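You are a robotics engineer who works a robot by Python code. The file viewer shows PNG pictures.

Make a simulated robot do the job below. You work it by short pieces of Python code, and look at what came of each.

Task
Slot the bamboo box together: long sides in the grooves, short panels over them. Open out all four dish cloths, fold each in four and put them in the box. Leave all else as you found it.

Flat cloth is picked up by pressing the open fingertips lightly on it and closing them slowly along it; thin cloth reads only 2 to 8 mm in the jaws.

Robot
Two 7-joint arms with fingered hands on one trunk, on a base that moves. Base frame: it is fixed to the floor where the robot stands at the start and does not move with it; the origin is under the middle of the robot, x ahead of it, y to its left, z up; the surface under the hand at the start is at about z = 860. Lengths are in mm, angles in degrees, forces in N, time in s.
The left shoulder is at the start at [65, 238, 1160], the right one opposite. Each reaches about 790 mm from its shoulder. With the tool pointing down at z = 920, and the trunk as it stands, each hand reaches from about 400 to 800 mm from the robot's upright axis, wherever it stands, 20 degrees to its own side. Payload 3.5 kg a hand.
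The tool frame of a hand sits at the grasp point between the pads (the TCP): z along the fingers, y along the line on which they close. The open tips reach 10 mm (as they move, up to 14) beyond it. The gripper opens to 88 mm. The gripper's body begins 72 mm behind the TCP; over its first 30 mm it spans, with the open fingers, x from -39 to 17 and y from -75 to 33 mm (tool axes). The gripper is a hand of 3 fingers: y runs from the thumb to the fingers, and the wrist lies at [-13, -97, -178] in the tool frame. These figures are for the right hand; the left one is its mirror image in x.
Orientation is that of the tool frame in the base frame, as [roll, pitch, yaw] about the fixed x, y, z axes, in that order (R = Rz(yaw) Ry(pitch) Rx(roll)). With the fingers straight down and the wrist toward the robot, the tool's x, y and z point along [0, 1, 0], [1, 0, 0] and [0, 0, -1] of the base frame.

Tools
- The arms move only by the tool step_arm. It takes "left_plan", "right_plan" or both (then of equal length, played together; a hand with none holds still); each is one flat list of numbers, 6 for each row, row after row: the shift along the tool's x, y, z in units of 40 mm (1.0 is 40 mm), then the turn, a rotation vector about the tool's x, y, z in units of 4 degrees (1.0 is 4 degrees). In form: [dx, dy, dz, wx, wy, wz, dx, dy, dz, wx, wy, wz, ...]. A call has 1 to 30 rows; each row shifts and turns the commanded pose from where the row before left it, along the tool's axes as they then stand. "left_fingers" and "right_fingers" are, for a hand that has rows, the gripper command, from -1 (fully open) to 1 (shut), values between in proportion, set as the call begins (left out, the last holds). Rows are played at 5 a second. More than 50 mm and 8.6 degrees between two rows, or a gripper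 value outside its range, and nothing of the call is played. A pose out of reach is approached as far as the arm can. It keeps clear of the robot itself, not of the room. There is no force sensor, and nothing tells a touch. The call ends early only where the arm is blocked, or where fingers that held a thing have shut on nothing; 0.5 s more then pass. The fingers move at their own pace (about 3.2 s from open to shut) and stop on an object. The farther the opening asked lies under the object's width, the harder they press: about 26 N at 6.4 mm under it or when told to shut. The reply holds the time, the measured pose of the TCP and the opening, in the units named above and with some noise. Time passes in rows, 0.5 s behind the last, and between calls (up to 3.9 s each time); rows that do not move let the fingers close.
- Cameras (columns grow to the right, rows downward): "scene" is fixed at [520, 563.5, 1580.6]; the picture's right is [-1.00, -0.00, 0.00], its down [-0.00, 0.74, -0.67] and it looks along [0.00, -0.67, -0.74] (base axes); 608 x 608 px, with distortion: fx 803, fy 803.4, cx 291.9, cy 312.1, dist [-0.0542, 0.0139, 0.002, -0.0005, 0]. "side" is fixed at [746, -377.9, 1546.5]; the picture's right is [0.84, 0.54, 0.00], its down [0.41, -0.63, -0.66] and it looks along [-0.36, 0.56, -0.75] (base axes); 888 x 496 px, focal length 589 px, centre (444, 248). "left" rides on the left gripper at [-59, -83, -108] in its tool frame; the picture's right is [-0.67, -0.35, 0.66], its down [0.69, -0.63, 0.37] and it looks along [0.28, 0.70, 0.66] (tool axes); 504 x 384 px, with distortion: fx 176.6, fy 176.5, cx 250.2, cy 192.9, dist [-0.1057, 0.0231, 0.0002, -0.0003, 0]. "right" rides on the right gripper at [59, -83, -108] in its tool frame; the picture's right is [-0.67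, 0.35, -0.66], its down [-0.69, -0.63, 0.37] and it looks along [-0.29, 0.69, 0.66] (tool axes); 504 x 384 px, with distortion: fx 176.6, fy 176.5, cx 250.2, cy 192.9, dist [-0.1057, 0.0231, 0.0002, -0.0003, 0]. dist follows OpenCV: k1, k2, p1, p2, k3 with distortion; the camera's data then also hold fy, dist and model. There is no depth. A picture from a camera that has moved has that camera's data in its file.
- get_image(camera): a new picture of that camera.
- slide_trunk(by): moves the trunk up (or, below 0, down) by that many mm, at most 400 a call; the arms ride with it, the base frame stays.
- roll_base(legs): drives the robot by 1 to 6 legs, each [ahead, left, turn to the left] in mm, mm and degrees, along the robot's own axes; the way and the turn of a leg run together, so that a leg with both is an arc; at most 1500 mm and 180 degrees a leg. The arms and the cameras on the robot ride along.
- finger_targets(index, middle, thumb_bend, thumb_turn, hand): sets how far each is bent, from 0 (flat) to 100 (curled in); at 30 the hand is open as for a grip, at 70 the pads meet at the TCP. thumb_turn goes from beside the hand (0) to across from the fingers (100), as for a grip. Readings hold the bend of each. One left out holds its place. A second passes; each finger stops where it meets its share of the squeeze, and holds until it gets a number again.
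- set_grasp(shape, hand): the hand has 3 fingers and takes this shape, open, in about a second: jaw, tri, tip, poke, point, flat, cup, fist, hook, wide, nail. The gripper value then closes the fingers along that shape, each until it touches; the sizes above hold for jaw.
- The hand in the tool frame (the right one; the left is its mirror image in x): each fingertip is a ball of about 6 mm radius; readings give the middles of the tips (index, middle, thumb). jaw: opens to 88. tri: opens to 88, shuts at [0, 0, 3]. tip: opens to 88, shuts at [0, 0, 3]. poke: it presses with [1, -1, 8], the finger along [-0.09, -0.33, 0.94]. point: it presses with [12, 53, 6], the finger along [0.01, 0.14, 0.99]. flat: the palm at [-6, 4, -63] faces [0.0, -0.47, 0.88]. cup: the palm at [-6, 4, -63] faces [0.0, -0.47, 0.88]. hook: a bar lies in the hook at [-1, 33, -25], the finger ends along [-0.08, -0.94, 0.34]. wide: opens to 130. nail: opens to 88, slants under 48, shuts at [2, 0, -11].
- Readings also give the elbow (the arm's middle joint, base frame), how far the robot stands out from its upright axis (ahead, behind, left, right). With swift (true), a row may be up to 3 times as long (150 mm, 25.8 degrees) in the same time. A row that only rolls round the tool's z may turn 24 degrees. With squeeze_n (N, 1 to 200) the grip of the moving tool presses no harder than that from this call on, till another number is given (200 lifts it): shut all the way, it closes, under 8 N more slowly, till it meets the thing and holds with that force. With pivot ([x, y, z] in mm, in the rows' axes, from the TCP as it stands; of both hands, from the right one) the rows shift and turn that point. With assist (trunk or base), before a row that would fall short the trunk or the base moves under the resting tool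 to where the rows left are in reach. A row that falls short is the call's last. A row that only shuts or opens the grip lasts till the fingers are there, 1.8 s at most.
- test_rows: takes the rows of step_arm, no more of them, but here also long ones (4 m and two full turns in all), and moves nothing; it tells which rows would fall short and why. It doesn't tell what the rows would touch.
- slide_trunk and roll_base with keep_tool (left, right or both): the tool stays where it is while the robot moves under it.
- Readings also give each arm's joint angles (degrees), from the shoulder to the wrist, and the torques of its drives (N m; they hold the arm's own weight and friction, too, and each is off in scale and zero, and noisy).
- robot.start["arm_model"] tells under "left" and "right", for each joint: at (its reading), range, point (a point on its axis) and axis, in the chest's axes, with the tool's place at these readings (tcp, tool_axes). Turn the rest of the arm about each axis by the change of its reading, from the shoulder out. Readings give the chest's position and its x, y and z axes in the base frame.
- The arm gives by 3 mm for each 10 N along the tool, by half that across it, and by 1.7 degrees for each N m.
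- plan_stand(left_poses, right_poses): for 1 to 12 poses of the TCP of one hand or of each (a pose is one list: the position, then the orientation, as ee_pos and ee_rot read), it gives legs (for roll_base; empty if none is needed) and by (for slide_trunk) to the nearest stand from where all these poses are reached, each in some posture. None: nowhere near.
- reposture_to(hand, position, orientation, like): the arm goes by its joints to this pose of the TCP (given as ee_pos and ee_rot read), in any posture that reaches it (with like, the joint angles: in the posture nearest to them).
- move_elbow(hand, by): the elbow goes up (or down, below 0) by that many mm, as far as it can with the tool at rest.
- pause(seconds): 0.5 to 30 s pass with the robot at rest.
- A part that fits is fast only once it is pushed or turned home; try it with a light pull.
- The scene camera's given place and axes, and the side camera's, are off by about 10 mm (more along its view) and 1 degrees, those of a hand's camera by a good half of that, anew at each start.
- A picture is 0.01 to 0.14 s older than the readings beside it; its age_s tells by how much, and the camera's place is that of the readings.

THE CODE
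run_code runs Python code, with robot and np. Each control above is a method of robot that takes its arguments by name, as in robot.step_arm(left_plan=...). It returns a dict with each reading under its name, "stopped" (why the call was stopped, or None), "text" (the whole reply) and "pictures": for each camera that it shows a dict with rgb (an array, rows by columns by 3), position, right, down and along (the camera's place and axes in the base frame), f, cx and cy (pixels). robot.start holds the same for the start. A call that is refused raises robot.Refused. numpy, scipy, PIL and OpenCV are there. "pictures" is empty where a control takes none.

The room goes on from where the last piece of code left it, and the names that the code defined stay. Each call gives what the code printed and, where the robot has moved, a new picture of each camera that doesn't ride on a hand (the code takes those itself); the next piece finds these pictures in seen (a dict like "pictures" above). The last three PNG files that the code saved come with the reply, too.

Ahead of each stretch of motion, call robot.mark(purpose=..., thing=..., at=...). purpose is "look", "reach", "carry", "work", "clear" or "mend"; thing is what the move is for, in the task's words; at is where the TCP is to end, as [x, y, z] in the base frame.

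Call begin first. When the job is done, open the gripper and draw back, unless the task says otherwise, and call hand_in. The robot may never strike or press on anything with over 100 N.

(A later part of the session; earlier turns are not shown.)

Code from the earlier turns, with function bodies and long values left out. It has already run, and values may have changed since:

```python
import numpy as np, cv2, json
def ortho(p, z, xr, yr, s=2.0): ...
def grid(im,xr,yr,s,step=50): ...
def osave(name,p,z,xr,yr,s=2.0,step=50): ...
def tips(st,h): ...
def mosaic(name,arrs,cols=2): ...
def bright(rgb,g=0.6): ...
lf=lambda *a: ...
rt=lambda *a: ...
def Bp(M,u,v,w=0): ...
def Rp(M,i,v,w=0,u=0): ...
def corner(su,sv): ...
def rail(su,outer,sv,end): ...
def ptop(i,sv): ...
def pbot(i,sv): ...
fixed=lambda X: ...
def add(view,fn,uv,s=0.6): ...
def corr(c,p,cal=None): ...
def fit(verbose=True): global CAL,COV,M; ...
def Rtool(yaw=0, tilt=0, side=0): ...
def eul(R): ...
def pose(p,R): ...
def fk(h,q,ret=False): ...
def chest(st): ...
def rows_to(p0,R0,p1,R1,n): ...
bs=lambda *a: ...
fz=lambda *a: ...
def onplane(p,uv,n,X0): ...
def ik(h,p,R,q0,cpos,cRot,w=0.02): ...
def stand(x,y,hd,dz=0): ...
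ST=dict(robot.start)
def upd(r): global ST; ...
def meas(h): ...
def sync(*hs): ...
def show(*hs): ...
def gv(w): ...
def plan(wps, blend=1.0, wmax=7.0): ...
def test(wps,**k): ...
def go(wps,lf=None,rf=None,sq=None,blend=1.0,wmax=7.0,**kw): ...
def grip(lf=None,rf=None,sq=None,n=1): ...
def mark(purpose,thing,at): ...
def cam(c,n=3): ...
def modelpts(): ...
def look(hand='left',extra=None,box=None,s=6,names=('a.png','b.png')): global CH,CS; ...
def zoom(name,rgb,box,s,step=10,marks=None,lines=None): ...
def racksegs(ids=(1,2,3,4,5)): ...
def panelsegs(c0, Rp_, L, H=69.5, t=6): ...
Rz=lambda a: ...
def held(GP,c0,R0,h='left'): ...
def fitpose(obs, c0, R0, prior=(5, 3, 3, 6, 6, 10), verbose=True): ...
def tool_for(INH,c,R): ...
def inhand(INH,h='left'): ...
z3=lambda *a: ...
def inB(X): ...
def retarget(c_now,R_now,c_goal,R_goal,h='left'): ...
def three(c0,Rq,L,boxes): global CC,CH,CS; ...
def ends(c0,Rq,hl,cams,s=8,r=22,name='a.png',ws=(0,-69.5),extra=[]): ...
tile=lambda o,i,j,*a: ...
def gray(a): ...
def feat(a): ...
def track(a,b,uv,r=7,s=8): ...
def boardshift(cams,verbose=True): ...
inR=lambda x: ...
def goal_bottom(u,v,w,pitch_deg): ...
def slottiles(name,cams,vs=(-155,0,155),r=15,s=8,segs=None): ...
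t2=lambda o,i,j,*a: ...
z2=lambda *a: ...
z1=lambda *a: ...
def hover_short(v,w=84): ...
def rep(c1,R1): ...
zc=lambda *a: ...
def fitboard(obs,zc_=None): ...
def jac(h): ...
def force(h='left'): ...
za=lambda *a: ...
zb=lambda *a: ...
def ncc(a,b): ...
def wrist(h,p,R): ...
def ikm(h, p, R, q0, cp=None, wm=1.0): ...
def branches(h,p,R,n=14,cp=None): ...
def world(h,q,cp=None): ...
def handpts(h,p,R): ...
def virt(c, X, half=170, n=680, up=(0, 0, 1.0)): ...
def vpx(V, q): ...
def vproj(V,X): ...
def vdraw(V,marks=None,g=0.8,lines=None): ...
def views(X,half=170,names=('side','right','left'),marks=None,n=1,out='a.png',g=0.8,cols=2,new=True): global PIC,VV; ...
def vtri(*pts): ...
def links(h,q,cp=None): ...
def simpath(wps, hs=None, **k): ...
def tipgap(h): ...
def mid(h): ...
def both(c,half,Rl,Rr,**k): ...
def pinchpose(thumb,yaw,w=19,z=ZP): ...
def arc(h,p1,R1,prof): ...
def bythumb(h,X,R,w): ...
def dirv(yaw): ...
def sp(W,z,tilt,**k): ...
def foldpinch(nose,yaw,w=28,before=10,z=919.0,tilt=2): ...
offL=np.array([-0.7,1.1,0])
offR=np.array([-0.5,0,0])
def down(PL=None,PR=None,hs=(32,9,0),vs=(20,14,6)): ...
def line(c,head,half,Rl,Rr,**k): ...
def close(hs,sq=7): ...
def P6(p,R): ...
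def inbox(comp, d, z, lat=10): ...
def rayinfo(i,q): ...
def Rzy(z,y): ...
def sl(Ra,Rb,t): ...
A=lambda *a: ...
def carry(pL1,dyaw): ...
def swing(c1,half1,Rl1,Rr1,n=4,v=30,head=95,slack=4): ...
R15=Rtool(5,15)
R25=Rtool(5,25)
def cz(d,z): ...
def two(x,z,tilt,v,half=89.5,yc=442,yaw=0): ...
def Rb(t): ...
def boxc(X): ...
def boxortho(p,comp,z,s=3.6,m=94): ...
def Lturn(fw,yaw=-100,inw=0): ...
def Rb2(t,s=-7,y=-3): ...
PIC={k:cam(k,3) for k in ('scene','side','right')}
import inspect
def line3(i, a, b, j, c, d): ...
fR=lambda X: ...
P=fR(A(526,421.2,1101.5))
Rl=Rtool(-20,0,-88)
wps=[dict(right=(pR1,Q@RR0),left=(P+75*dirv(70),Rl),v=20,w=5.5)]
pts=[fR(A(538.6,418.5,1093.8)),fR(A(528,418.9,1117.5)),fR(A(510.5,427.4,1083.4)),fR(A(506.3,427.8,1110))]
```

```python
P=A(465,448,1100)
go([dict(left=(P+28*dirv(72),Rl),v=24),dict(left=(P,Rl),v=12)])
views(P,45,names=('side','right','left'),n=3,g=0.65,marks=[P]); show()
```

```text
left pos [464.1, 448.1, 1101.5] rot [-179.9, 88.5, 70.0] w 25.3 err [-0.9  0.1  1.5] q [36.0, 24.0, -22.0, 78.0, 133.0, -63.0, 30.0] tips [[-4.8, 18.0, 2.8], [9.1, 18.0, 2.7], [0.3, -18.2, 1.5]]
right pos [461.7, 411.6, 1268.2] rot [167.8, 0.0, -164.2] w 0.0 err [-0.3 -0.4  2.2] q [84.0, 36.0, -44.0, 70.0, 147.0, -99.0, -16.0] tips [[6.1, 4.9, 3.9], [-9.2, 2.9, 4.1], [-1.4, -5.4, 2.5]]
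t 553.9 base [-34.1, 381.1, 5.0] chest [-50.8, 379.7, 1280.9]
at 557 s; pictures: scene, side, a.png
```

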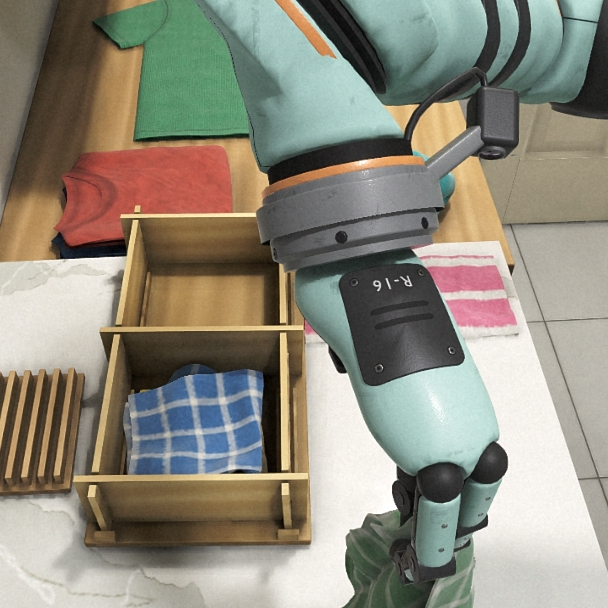

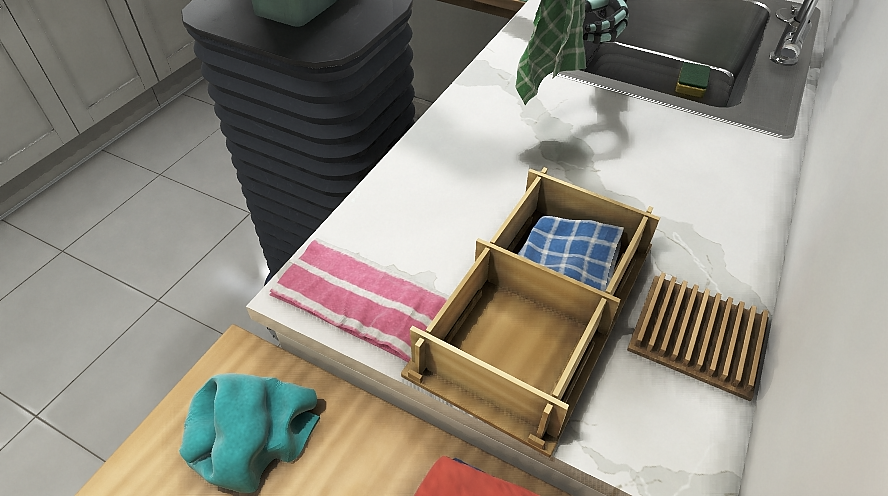

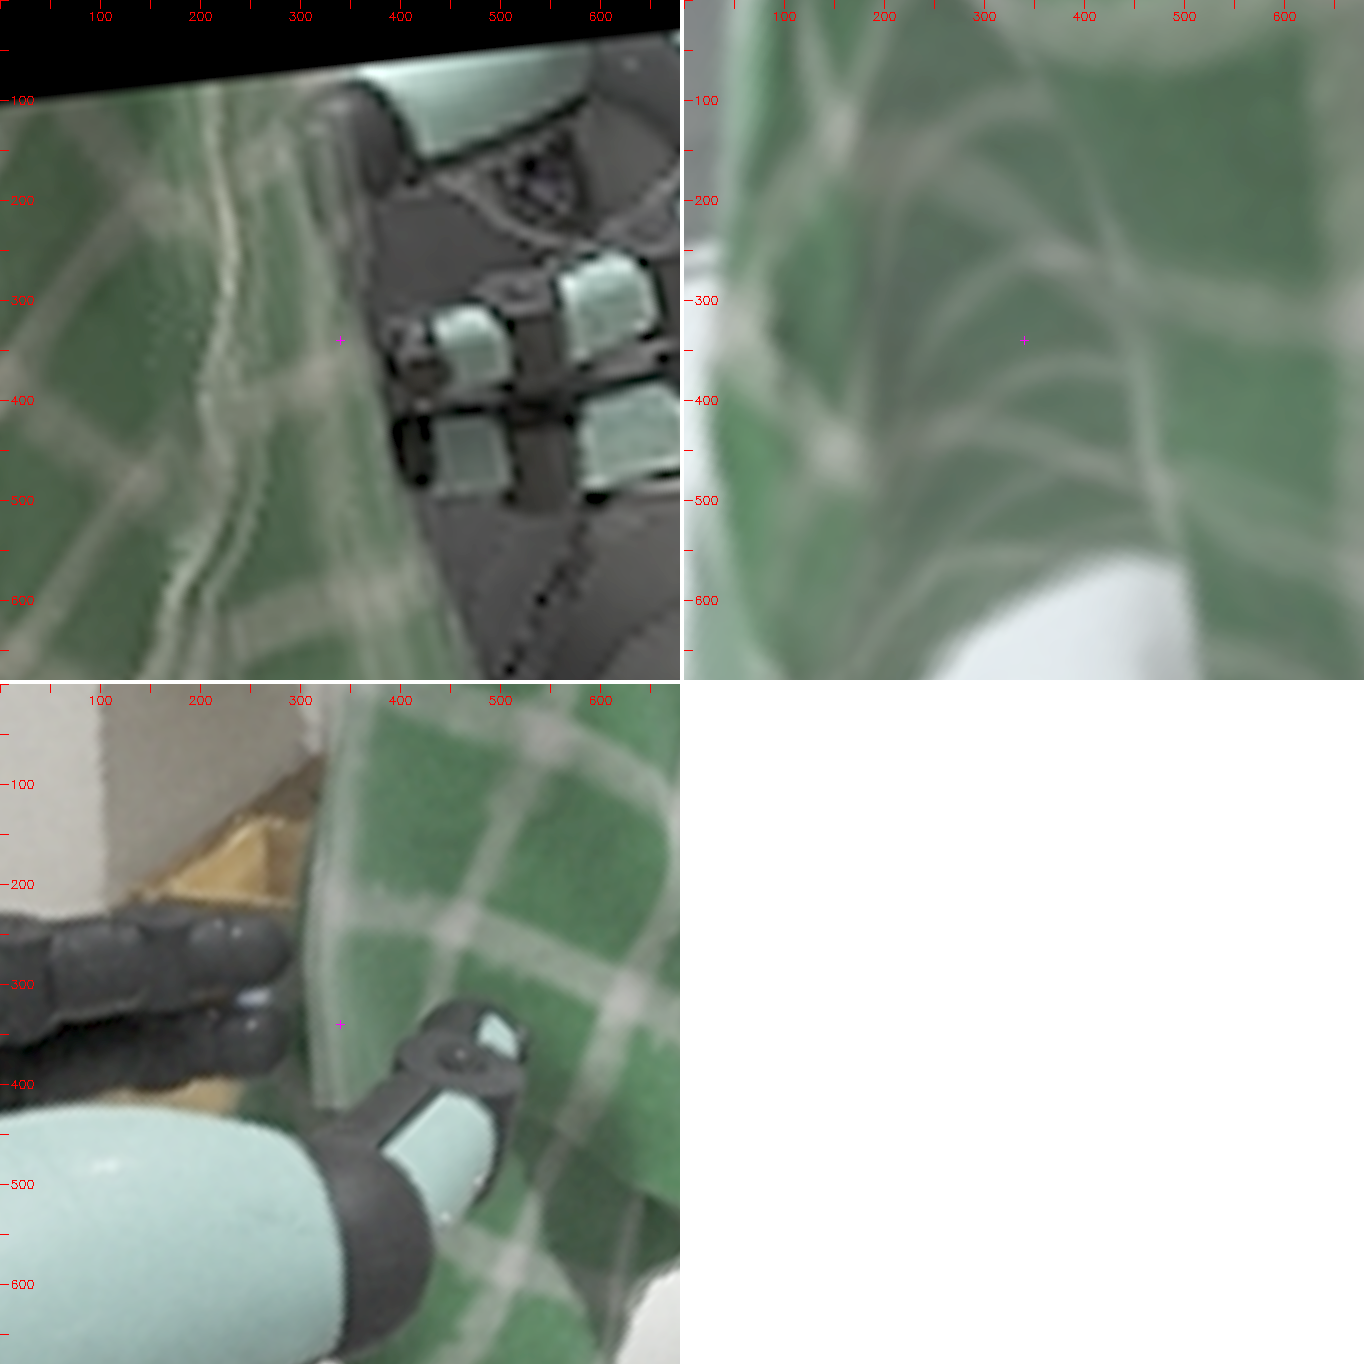

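```python
views(P,45,names=('side','left'),n=1,g=0.65,marks=[P,A(468.5,460.6,1093.8),A(468.1,450,1117.5)])
```

```text
at 557 s; pictures: a.png
```

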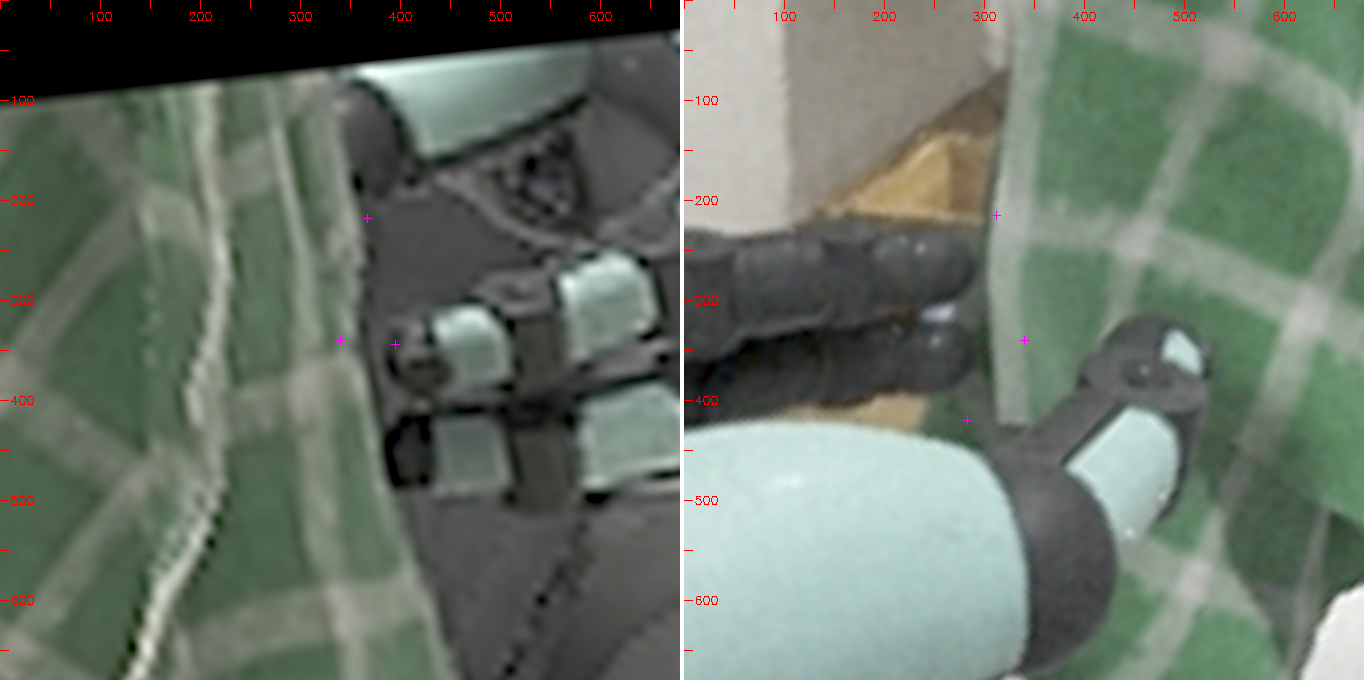

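```python
P=A(465,441.5,1098.5)
go([dict(left=(P,Rl),v=7)])
close(['left'],sq=7)
views(P,45,names=('side','left'),n=1,g=0.65,marks=[P]); show()
```

```text
gap [10.7] 560.0
left pos [464.7, 442.0, 1100.0] rot [179.8, 88.5, 69.8] w 0.0 err [-0.3  0.5  1.5] q [36.0, 24.0, -23.0, 78.0, 132.0, -62.0, 29.0] tips [[-6.4, 2.8, 3.6], [9.6, 1.2, 4.4], [1.2, -8.7, 3.5]]
right pos [461.8, 411.6, 1268.2] rot [167.8, 0.0, -164.2] w 0.0 err [-0.2 -0.4  2.2] q [84.0, 36.0, -44.0, 70.0, 147.0, -99.0, -16.0] tips [[6.1, 4.9, 3.9], [-9.2, 2.9, 4.1], [-1.4, -5.4, 2.5]]
t 560.0 base [-34.1, 381.1, 5.0] chest [-50.7, 379.7, 1280.9]
at 561 s; pictures: scene, side, a.png
```

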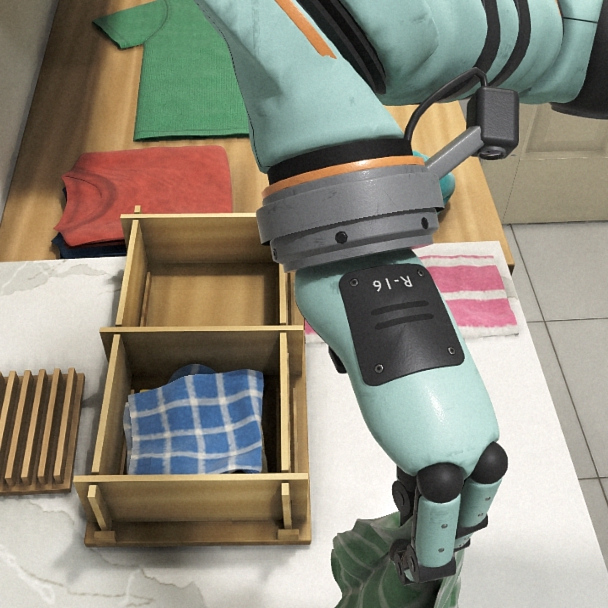

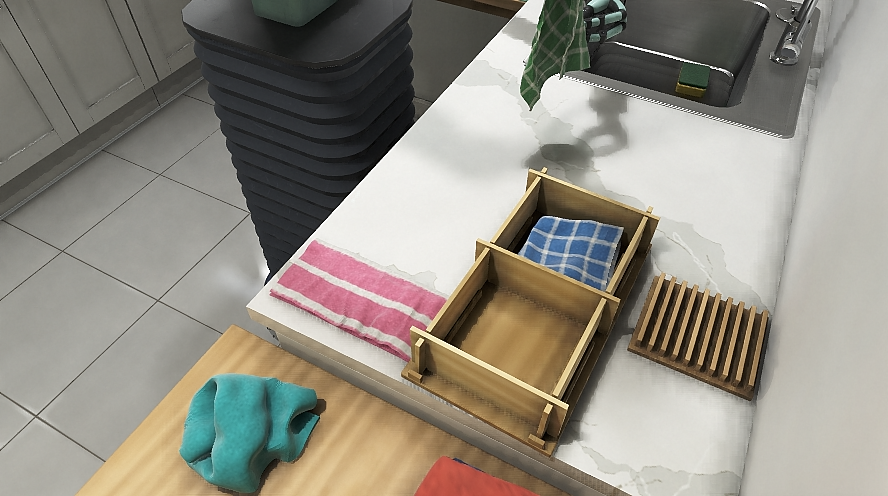

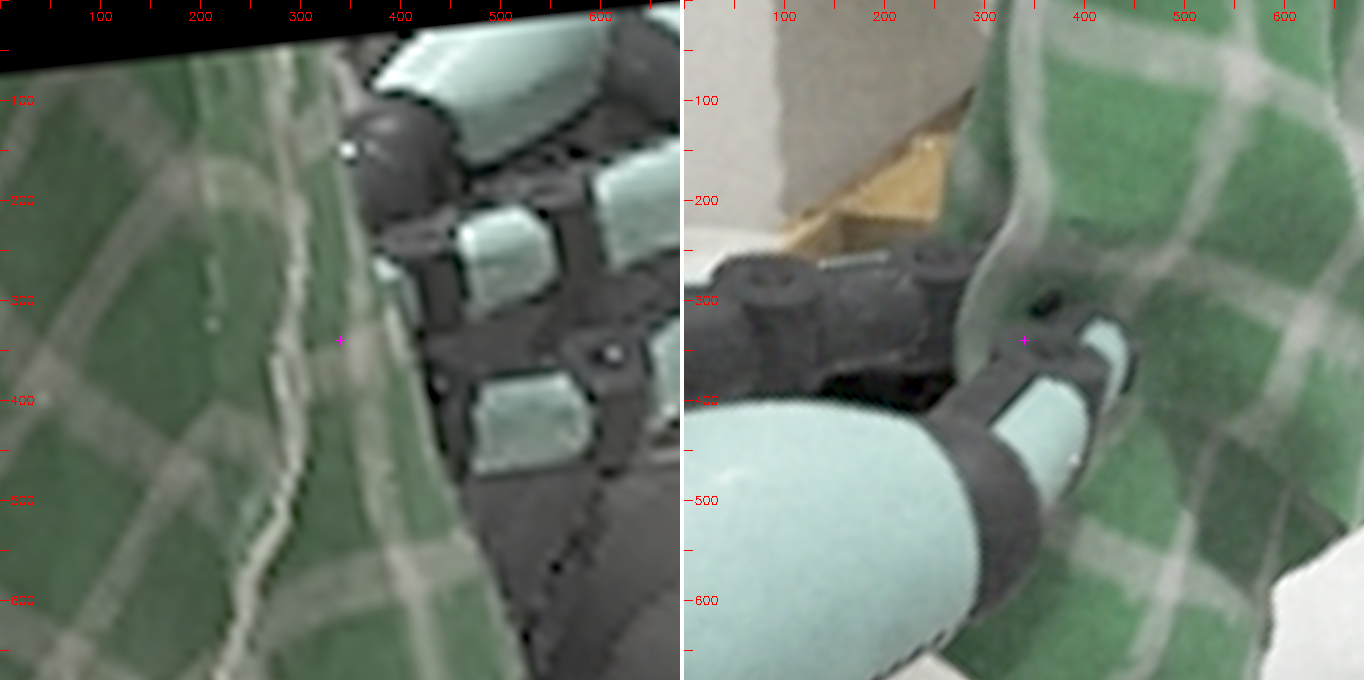

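```python
wps=swing(A(585,455,1195),96,R15,R15,n=4,v=28)
for w in wps: w['w']=6
test(wps); simpath(wps)
for w in wps: print(w['left'][0].round(),w['right'][0].round(), np.linalg.norm(w['left'][0]-w['right'][0]).round())
```

```text
18 rows: every row is in reach
left lowest elbow [ 163.  733. 1073.] min wrist z 1102.0 max err 0.0 end q [ 74.  40. -48.  89.  65. -94.  84.]
right lowest elbow [ 322.   84. 1294.] min wrist z 1342.0 max err 0.0 end q [ 83.  39. -61.  86.  68. -90.  91.]
[ 493.  477. 1111.] [ 495.  391. 1260.] 173.0
[ 520.  509. 1132.] [ 528.  373. 1246.] 177.0
[ 548.  534. 1160.] [ 561.  362. 1223.] 184.0
[ 577.  551. 1195.] [ 593.  359. 1195.] 192.0
at 561 s; pictures: scene, side
```

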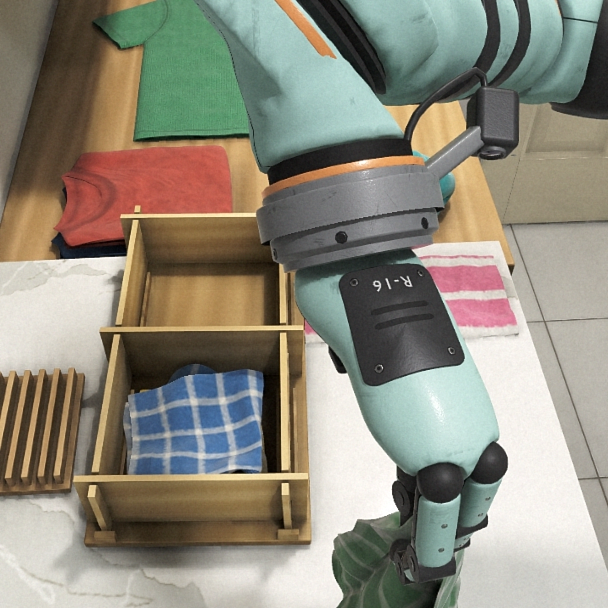

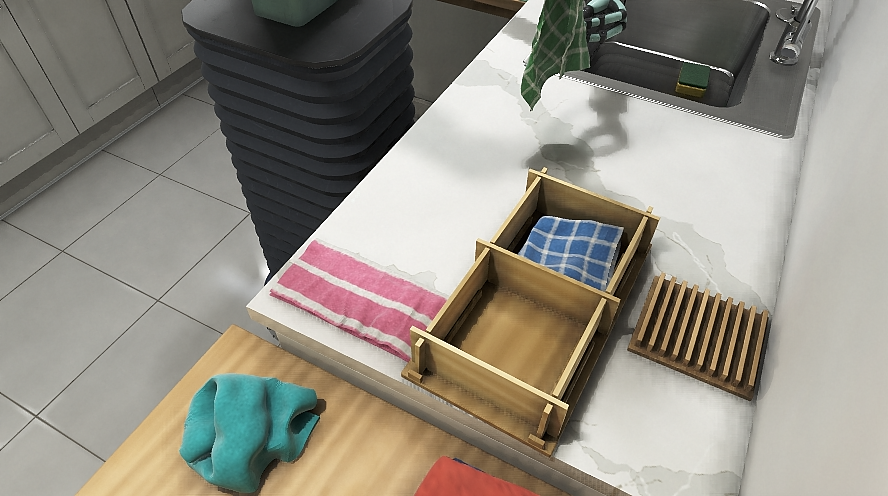

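```python
mark('work','green dish cloth, open out',A(577,551,1195))
go(wps)
show()
```

```text
left pos [576.9, 551.4, 1195.7] rot [165.3, 0.5, 94.7] w 0.0 err [0.3 0.8 0.7] q [77.0, 43.0, -53.0, 90.0, 68.0, -92.0, 86.0] tips [[-6.1, 0.8, 3.4], [10.0, -0.7, 4.9], [1.0, -8.6, 2.7]]
right pos [593.0, 358.6, 1196.4] rot [165.0, 0.1, 94.8] w 0.0 err [-0.4 -0.8  1.4] q [87.0, 42.0, -67.0, 87.0, 70.0, -87.0, 94.0] tips [[6.4, 5.7, 4.5], [-8.7, 2.1, 3.9], [-0.2, -4.9, 2.7]]
t 565.9 base [-34.1, 381.1, 5.0] chest [-50.3, 379.6, 1280.9]
at 566 s; pictures: scene, side
```

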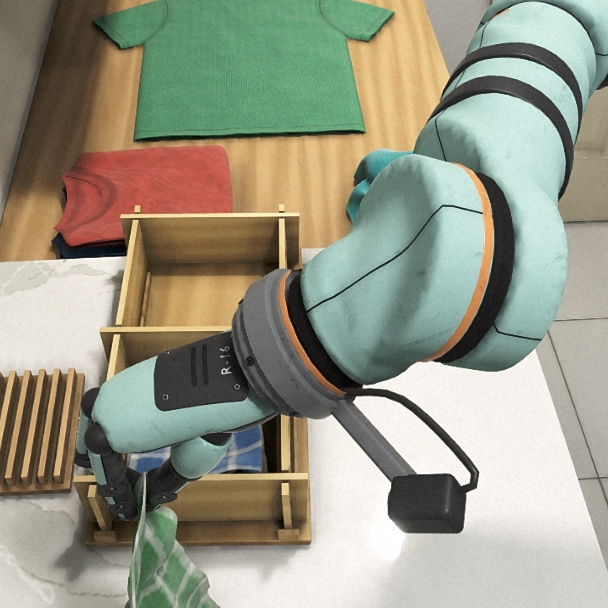

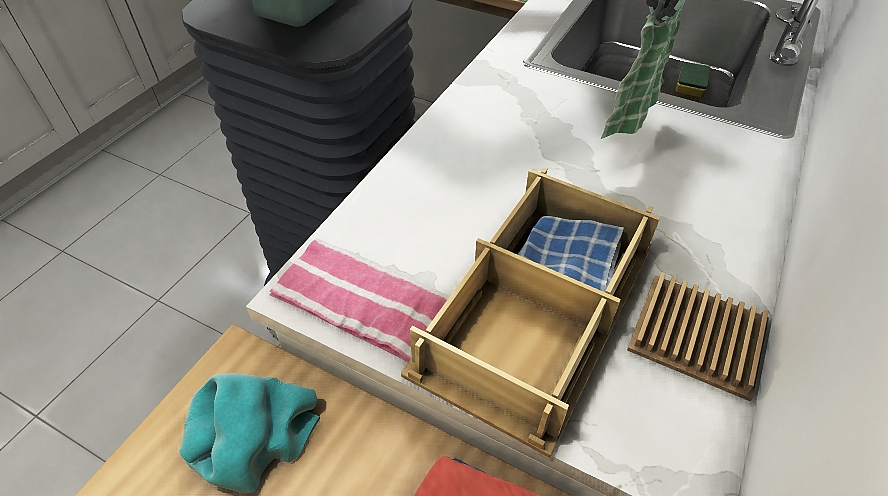

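```python
views(A(585,455,1100),170,names=('left','right','side','scene'),n=1,g=0.75)
```

```text
at 566 s; pictures: a.png
```

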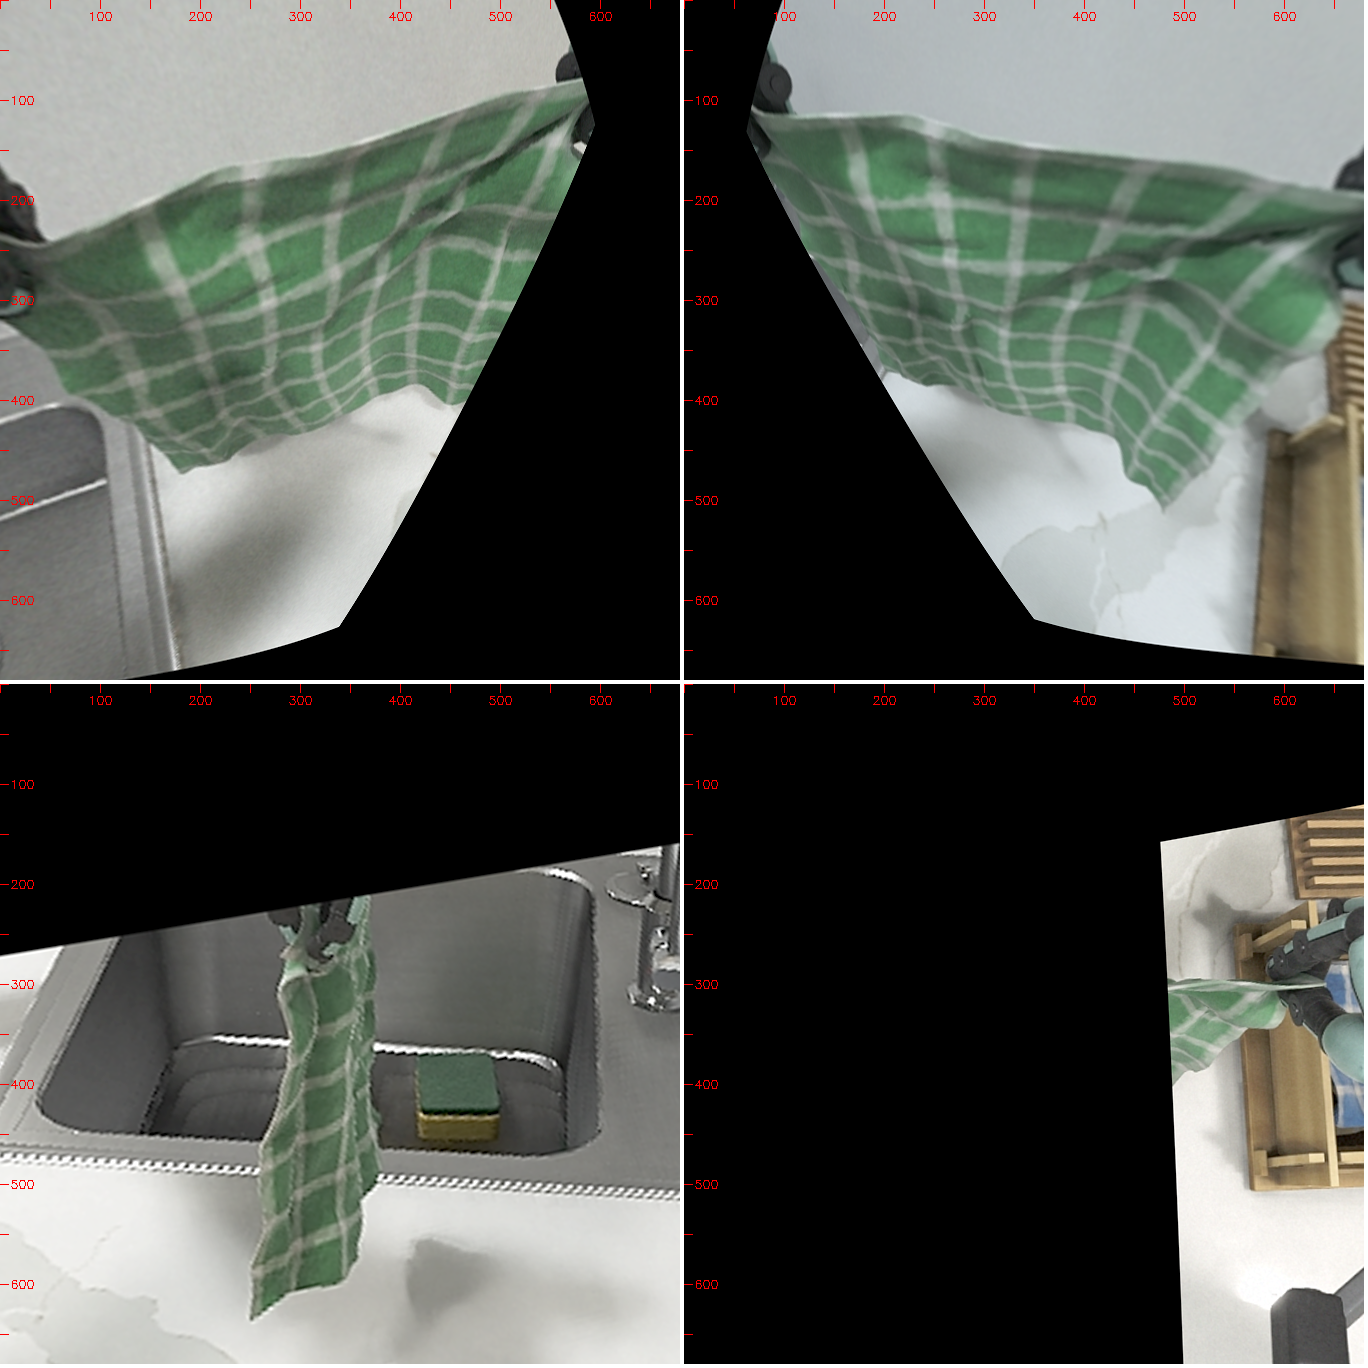

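```python
print('BR',vtri((1,(480,512)),(2,(250,636))))
print('BR1',vtri((1,(442,470)),(2,(293,607))))
print('BR2',vtri((1,(428,436)),(2,(345,592))))
print('BL',vtri((0,(180,473)),(1,(202,372))))
print('R edge', vtri((1,(655,330)),(2,(282,305))), vtri((1,(560,405)),(2,(262,465))))
print(tipgap('left'),tipgap('right'), ST['left_drive torques'] if 'left_drive torques' in ST else [k for k in ST])
```

```text
BR (array([562.1, 348.3, 992.7]), [[-0.2, 0.6], [0.5, -0.0]])
BR1 (array([577.8, 377.3, 991.7]), [[-0.5, 1.3], [1.1, -0.1]])
BR2 (array([599. , 393.5, 991.4]), [[0.1, -0.2], [-0.2, 0.0]])
BL (array([579.9, 567.2, 993.9]), [[0.5, 0.6], [1.1, -0.5]])
R edge (array([ 580.8,  351.2, 1172.1]), [[-0.7, 2.5], [1.6, -0.7]]) (array([ 580.6,  345.2, 1098.7]), [[-3.1, 11.0], [8.8, -2.3]])
8.7 8.8 ['stopped', 'text', 'time_s', 'left_ee_pos', 'left_ee_rot', 'left_gripper_width', 'left_shape', 'left_bend', 'left_fingertips', 'left_joint angles', 'left_joint torques', 'left_elbow', 'right_ee_pos', 'right_ee_rot', 'right_gripper_width', 'right_shape', 'right_bend', 'right_fingertips', 'right_joint angles', 'right_joint torques', 'right_elbow', 'trunk travel left (down, up)', 'robot x, y, heading', 'stands out', 'chest position', 'chest axes', 'pictures', 'arm_model', 'stopped in leg 1', "left joints allow a turn about the tool's z of", "right joints allow a turn about the tool's z of", 'stopped in row 7 (right hand)', 'right hand out of reach, approached as far as the arm can', 'stopped in row 5 (left hand)']
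at 566 s; pictures: none, as the robot has not moved
```

```python
c0=A(618,460,0)
wps=[both(cz(0,1135),96,R15,R15,v=24),both(cz(-42,1096),96,R15,R15,v=22),both(cz(-100,1040),96,R15,R15,v=26),both(cz(-212,946),96,R25,R25,v=26),both(cz(-254,927),96,R25,R25,v=16)]
test(wps); simpath(wps)
mark('work','green dish cloth, lay out flat',cz(-254,927))
go(wps)
a=cam('side',2); 
views(A(470,450,912),160,names=('side','left','right'),n=1)
show()
```

```text
19 rows: every row is in reach
left lowest elbow [ 111.  805. 1084.] min wrist z 1047.0 max err 0.0 end q [ 32.  43. -73. 123.   8. -98. 119.]
right lowest elbow [ 239.   35. 1106.] min wrist z 1047.0 max err 0.0 end q [  45.   36.  -86.  119.   19. -110.  134.]
left pos [354.8, 532.9, 928.5] rot [155.3, 0.4, 94.9] w 0.0 err [-1.8 -0.6  1.5] q [32.0, 43.0, -73.0, 123.0, 8.0, -99.0, 119.0] tips [[-6.1, 0.8, 3.4], [10.4, -0.6, 3.2], [1.0, -8.6, 2.7]]
right pos [372.0, 343.1, 928.8] rot [155.3, -0.1, 94.9] w 0.0 err [-1.3  0.9  1.8] q [47.0, 37.0, -87.0, 120.0, 20.0, -112.0, 136.0] tips [[6.4, 5.7, 4.5], [-9.0, 2.5, 3.2], [-0.2, -4.9, 2.7]]
t 570.4 base [-34.1, 381.1, 5.0] chest [-52.6, 379.6, 1280.4]
at 570 s; pictures: scene, side, a.png
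```

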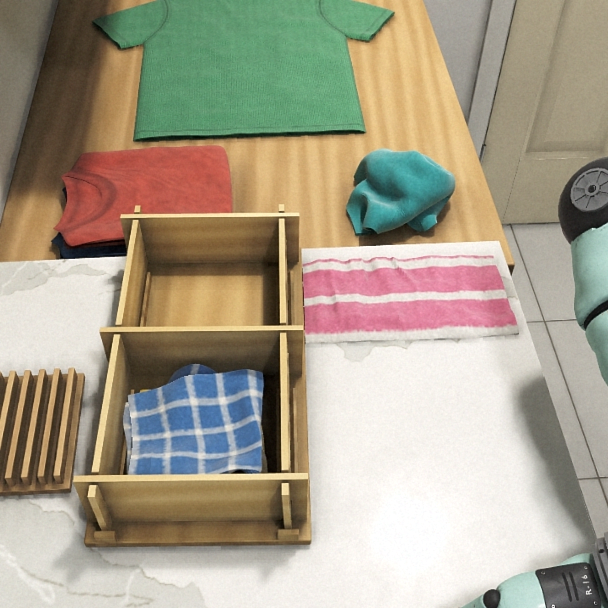

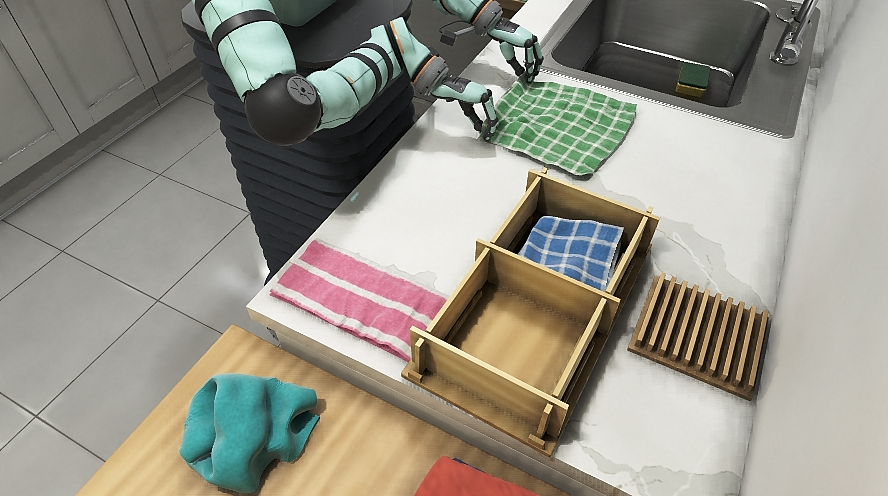

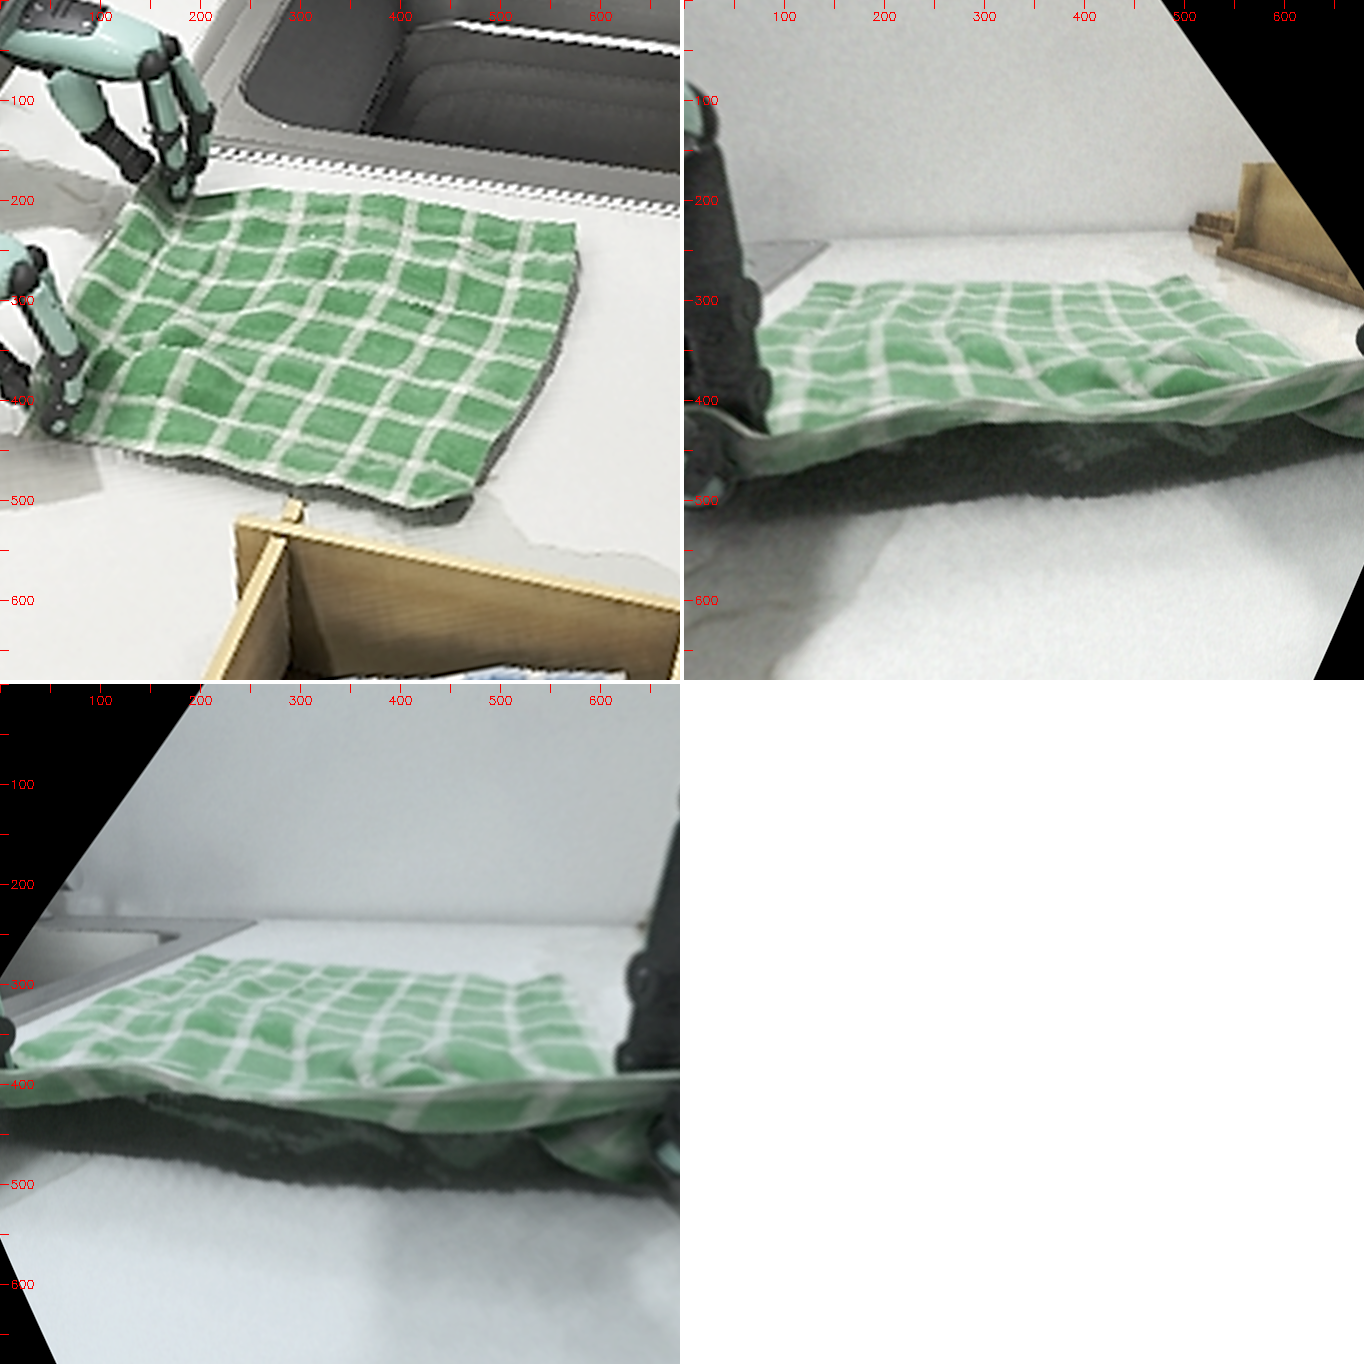

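```python
mark('clear','green dish cloth',cz(-262,960))
go([both(cz(-256,928),96,R25,R25,v=1.0),both(cz(-268,943),97,R25,R25,v=9),both(cz(-262,966),97,Rtool(5,19),Rtool(5,19),v=14),both(cz(-200,985),94,Rtool(4,5),Rtool(4,5),v=26)],lf=gv(26),rf=gv(26))
a=cam('side',3)
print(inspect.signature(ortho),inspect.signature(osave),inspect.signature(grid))
views(A(470,450,912),160,names=('side','left','right'),n=2)
show()
```

```text
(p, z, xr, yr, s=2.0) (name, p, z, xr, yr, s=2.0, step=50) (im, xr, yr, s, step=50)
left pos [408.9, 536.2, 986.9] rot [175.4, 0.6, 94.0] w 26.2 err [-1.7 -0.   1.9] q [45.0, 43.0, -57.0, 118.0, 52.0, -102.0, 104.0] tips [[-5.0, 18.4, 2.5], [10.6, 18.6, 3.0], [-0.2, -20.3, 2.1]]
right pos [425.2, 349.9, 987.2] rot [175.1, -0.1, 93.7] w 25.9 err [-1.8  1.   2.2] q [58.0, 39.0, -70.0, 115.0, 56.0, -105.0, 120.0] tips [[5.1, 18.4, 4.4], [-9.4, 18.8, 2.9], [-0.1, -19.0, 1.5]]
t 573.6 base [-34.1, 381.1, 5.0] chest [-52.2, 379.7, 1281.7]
at 574 s; pictures: scene, side, a.png
```

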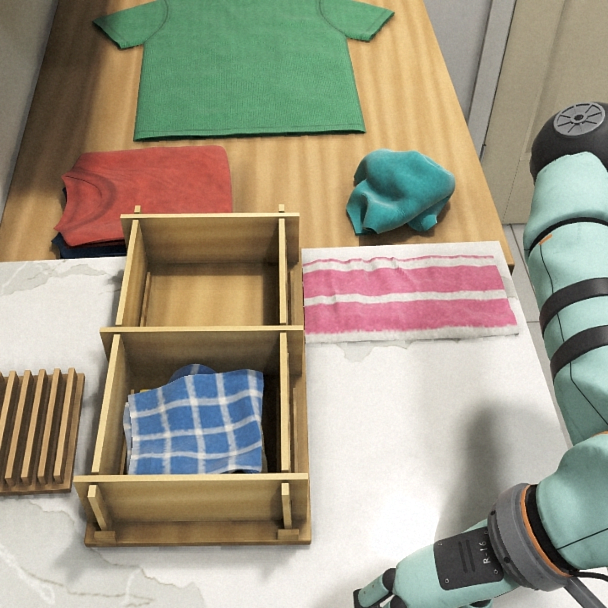

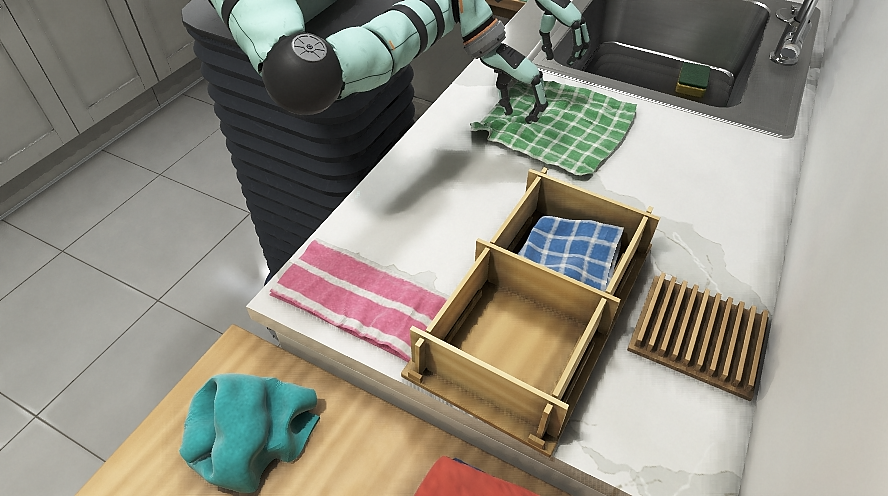

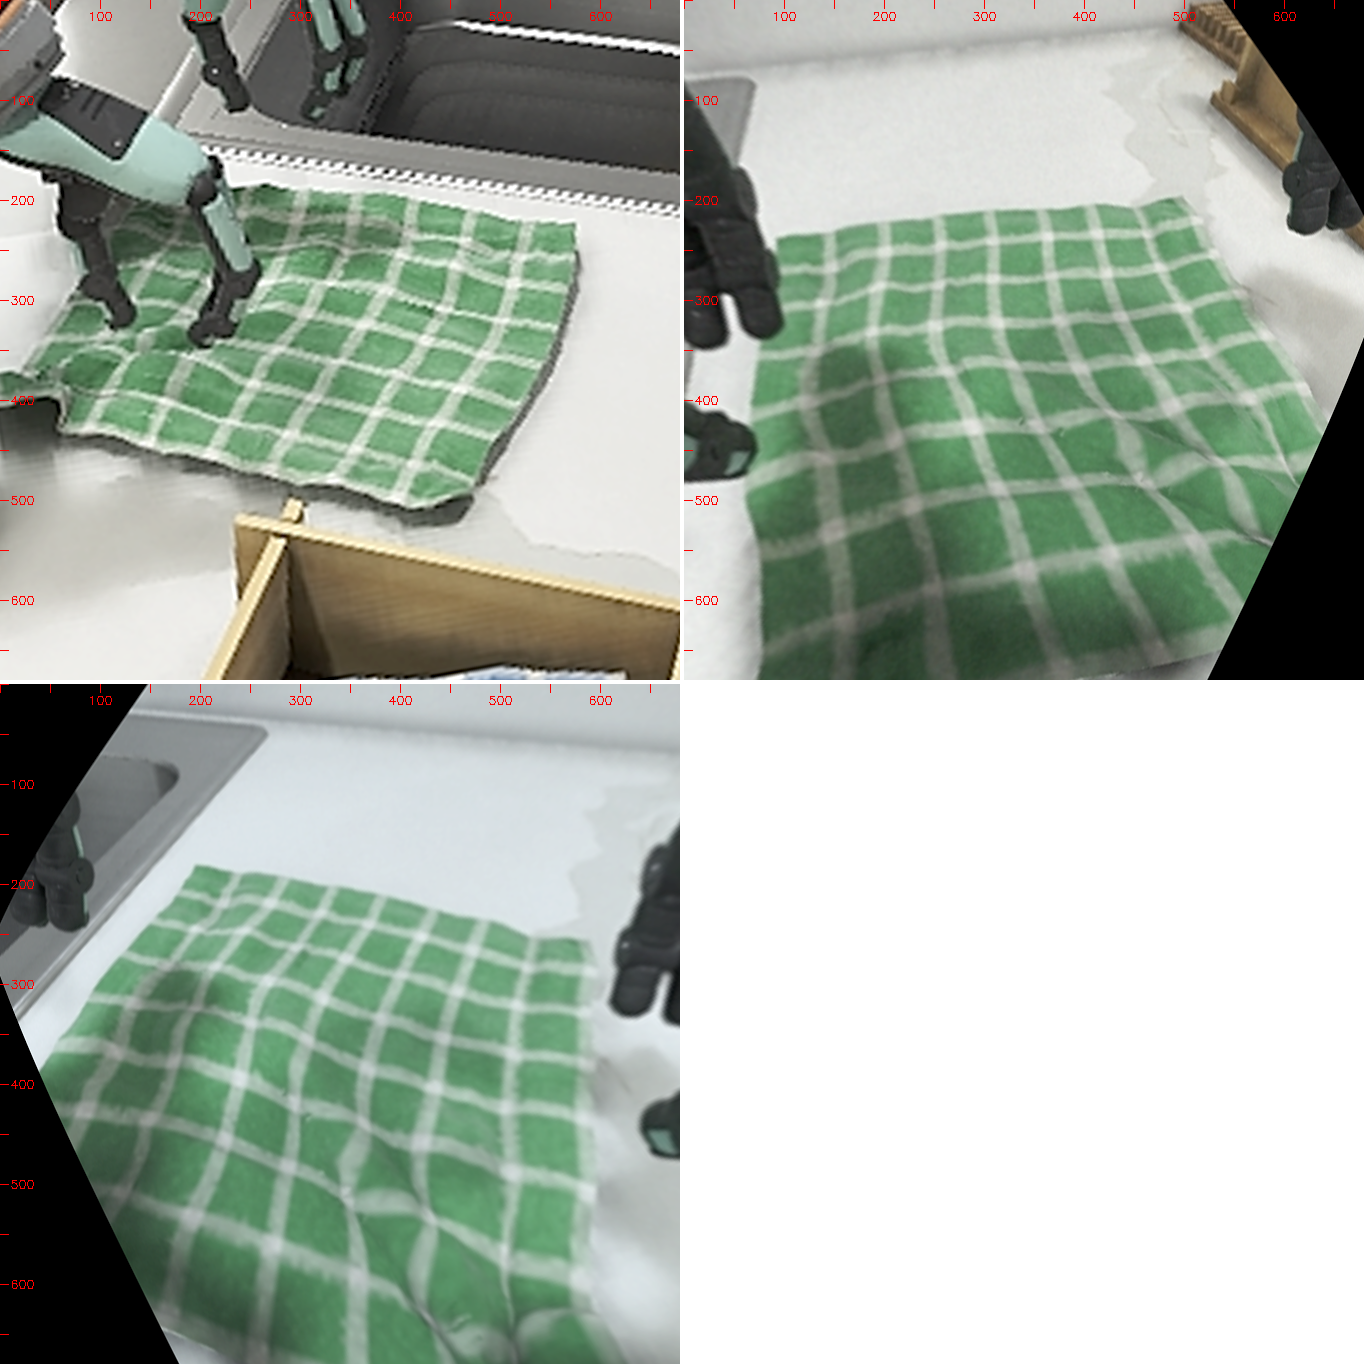

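```python
xr=(320,600); yr=(300,580)
ims=[grid(ortho(PIC[k],912.5,xr,yr,2.4),xr,yr,2.4,step=20) for k in ('side','left','right')]
mosaic('a.png',ims,2)
print(offL,offR)
```

```text
[-0.7  1.1  0. ] [-0.5  0.   0. ]
at 574 s; pictures: a.png
```

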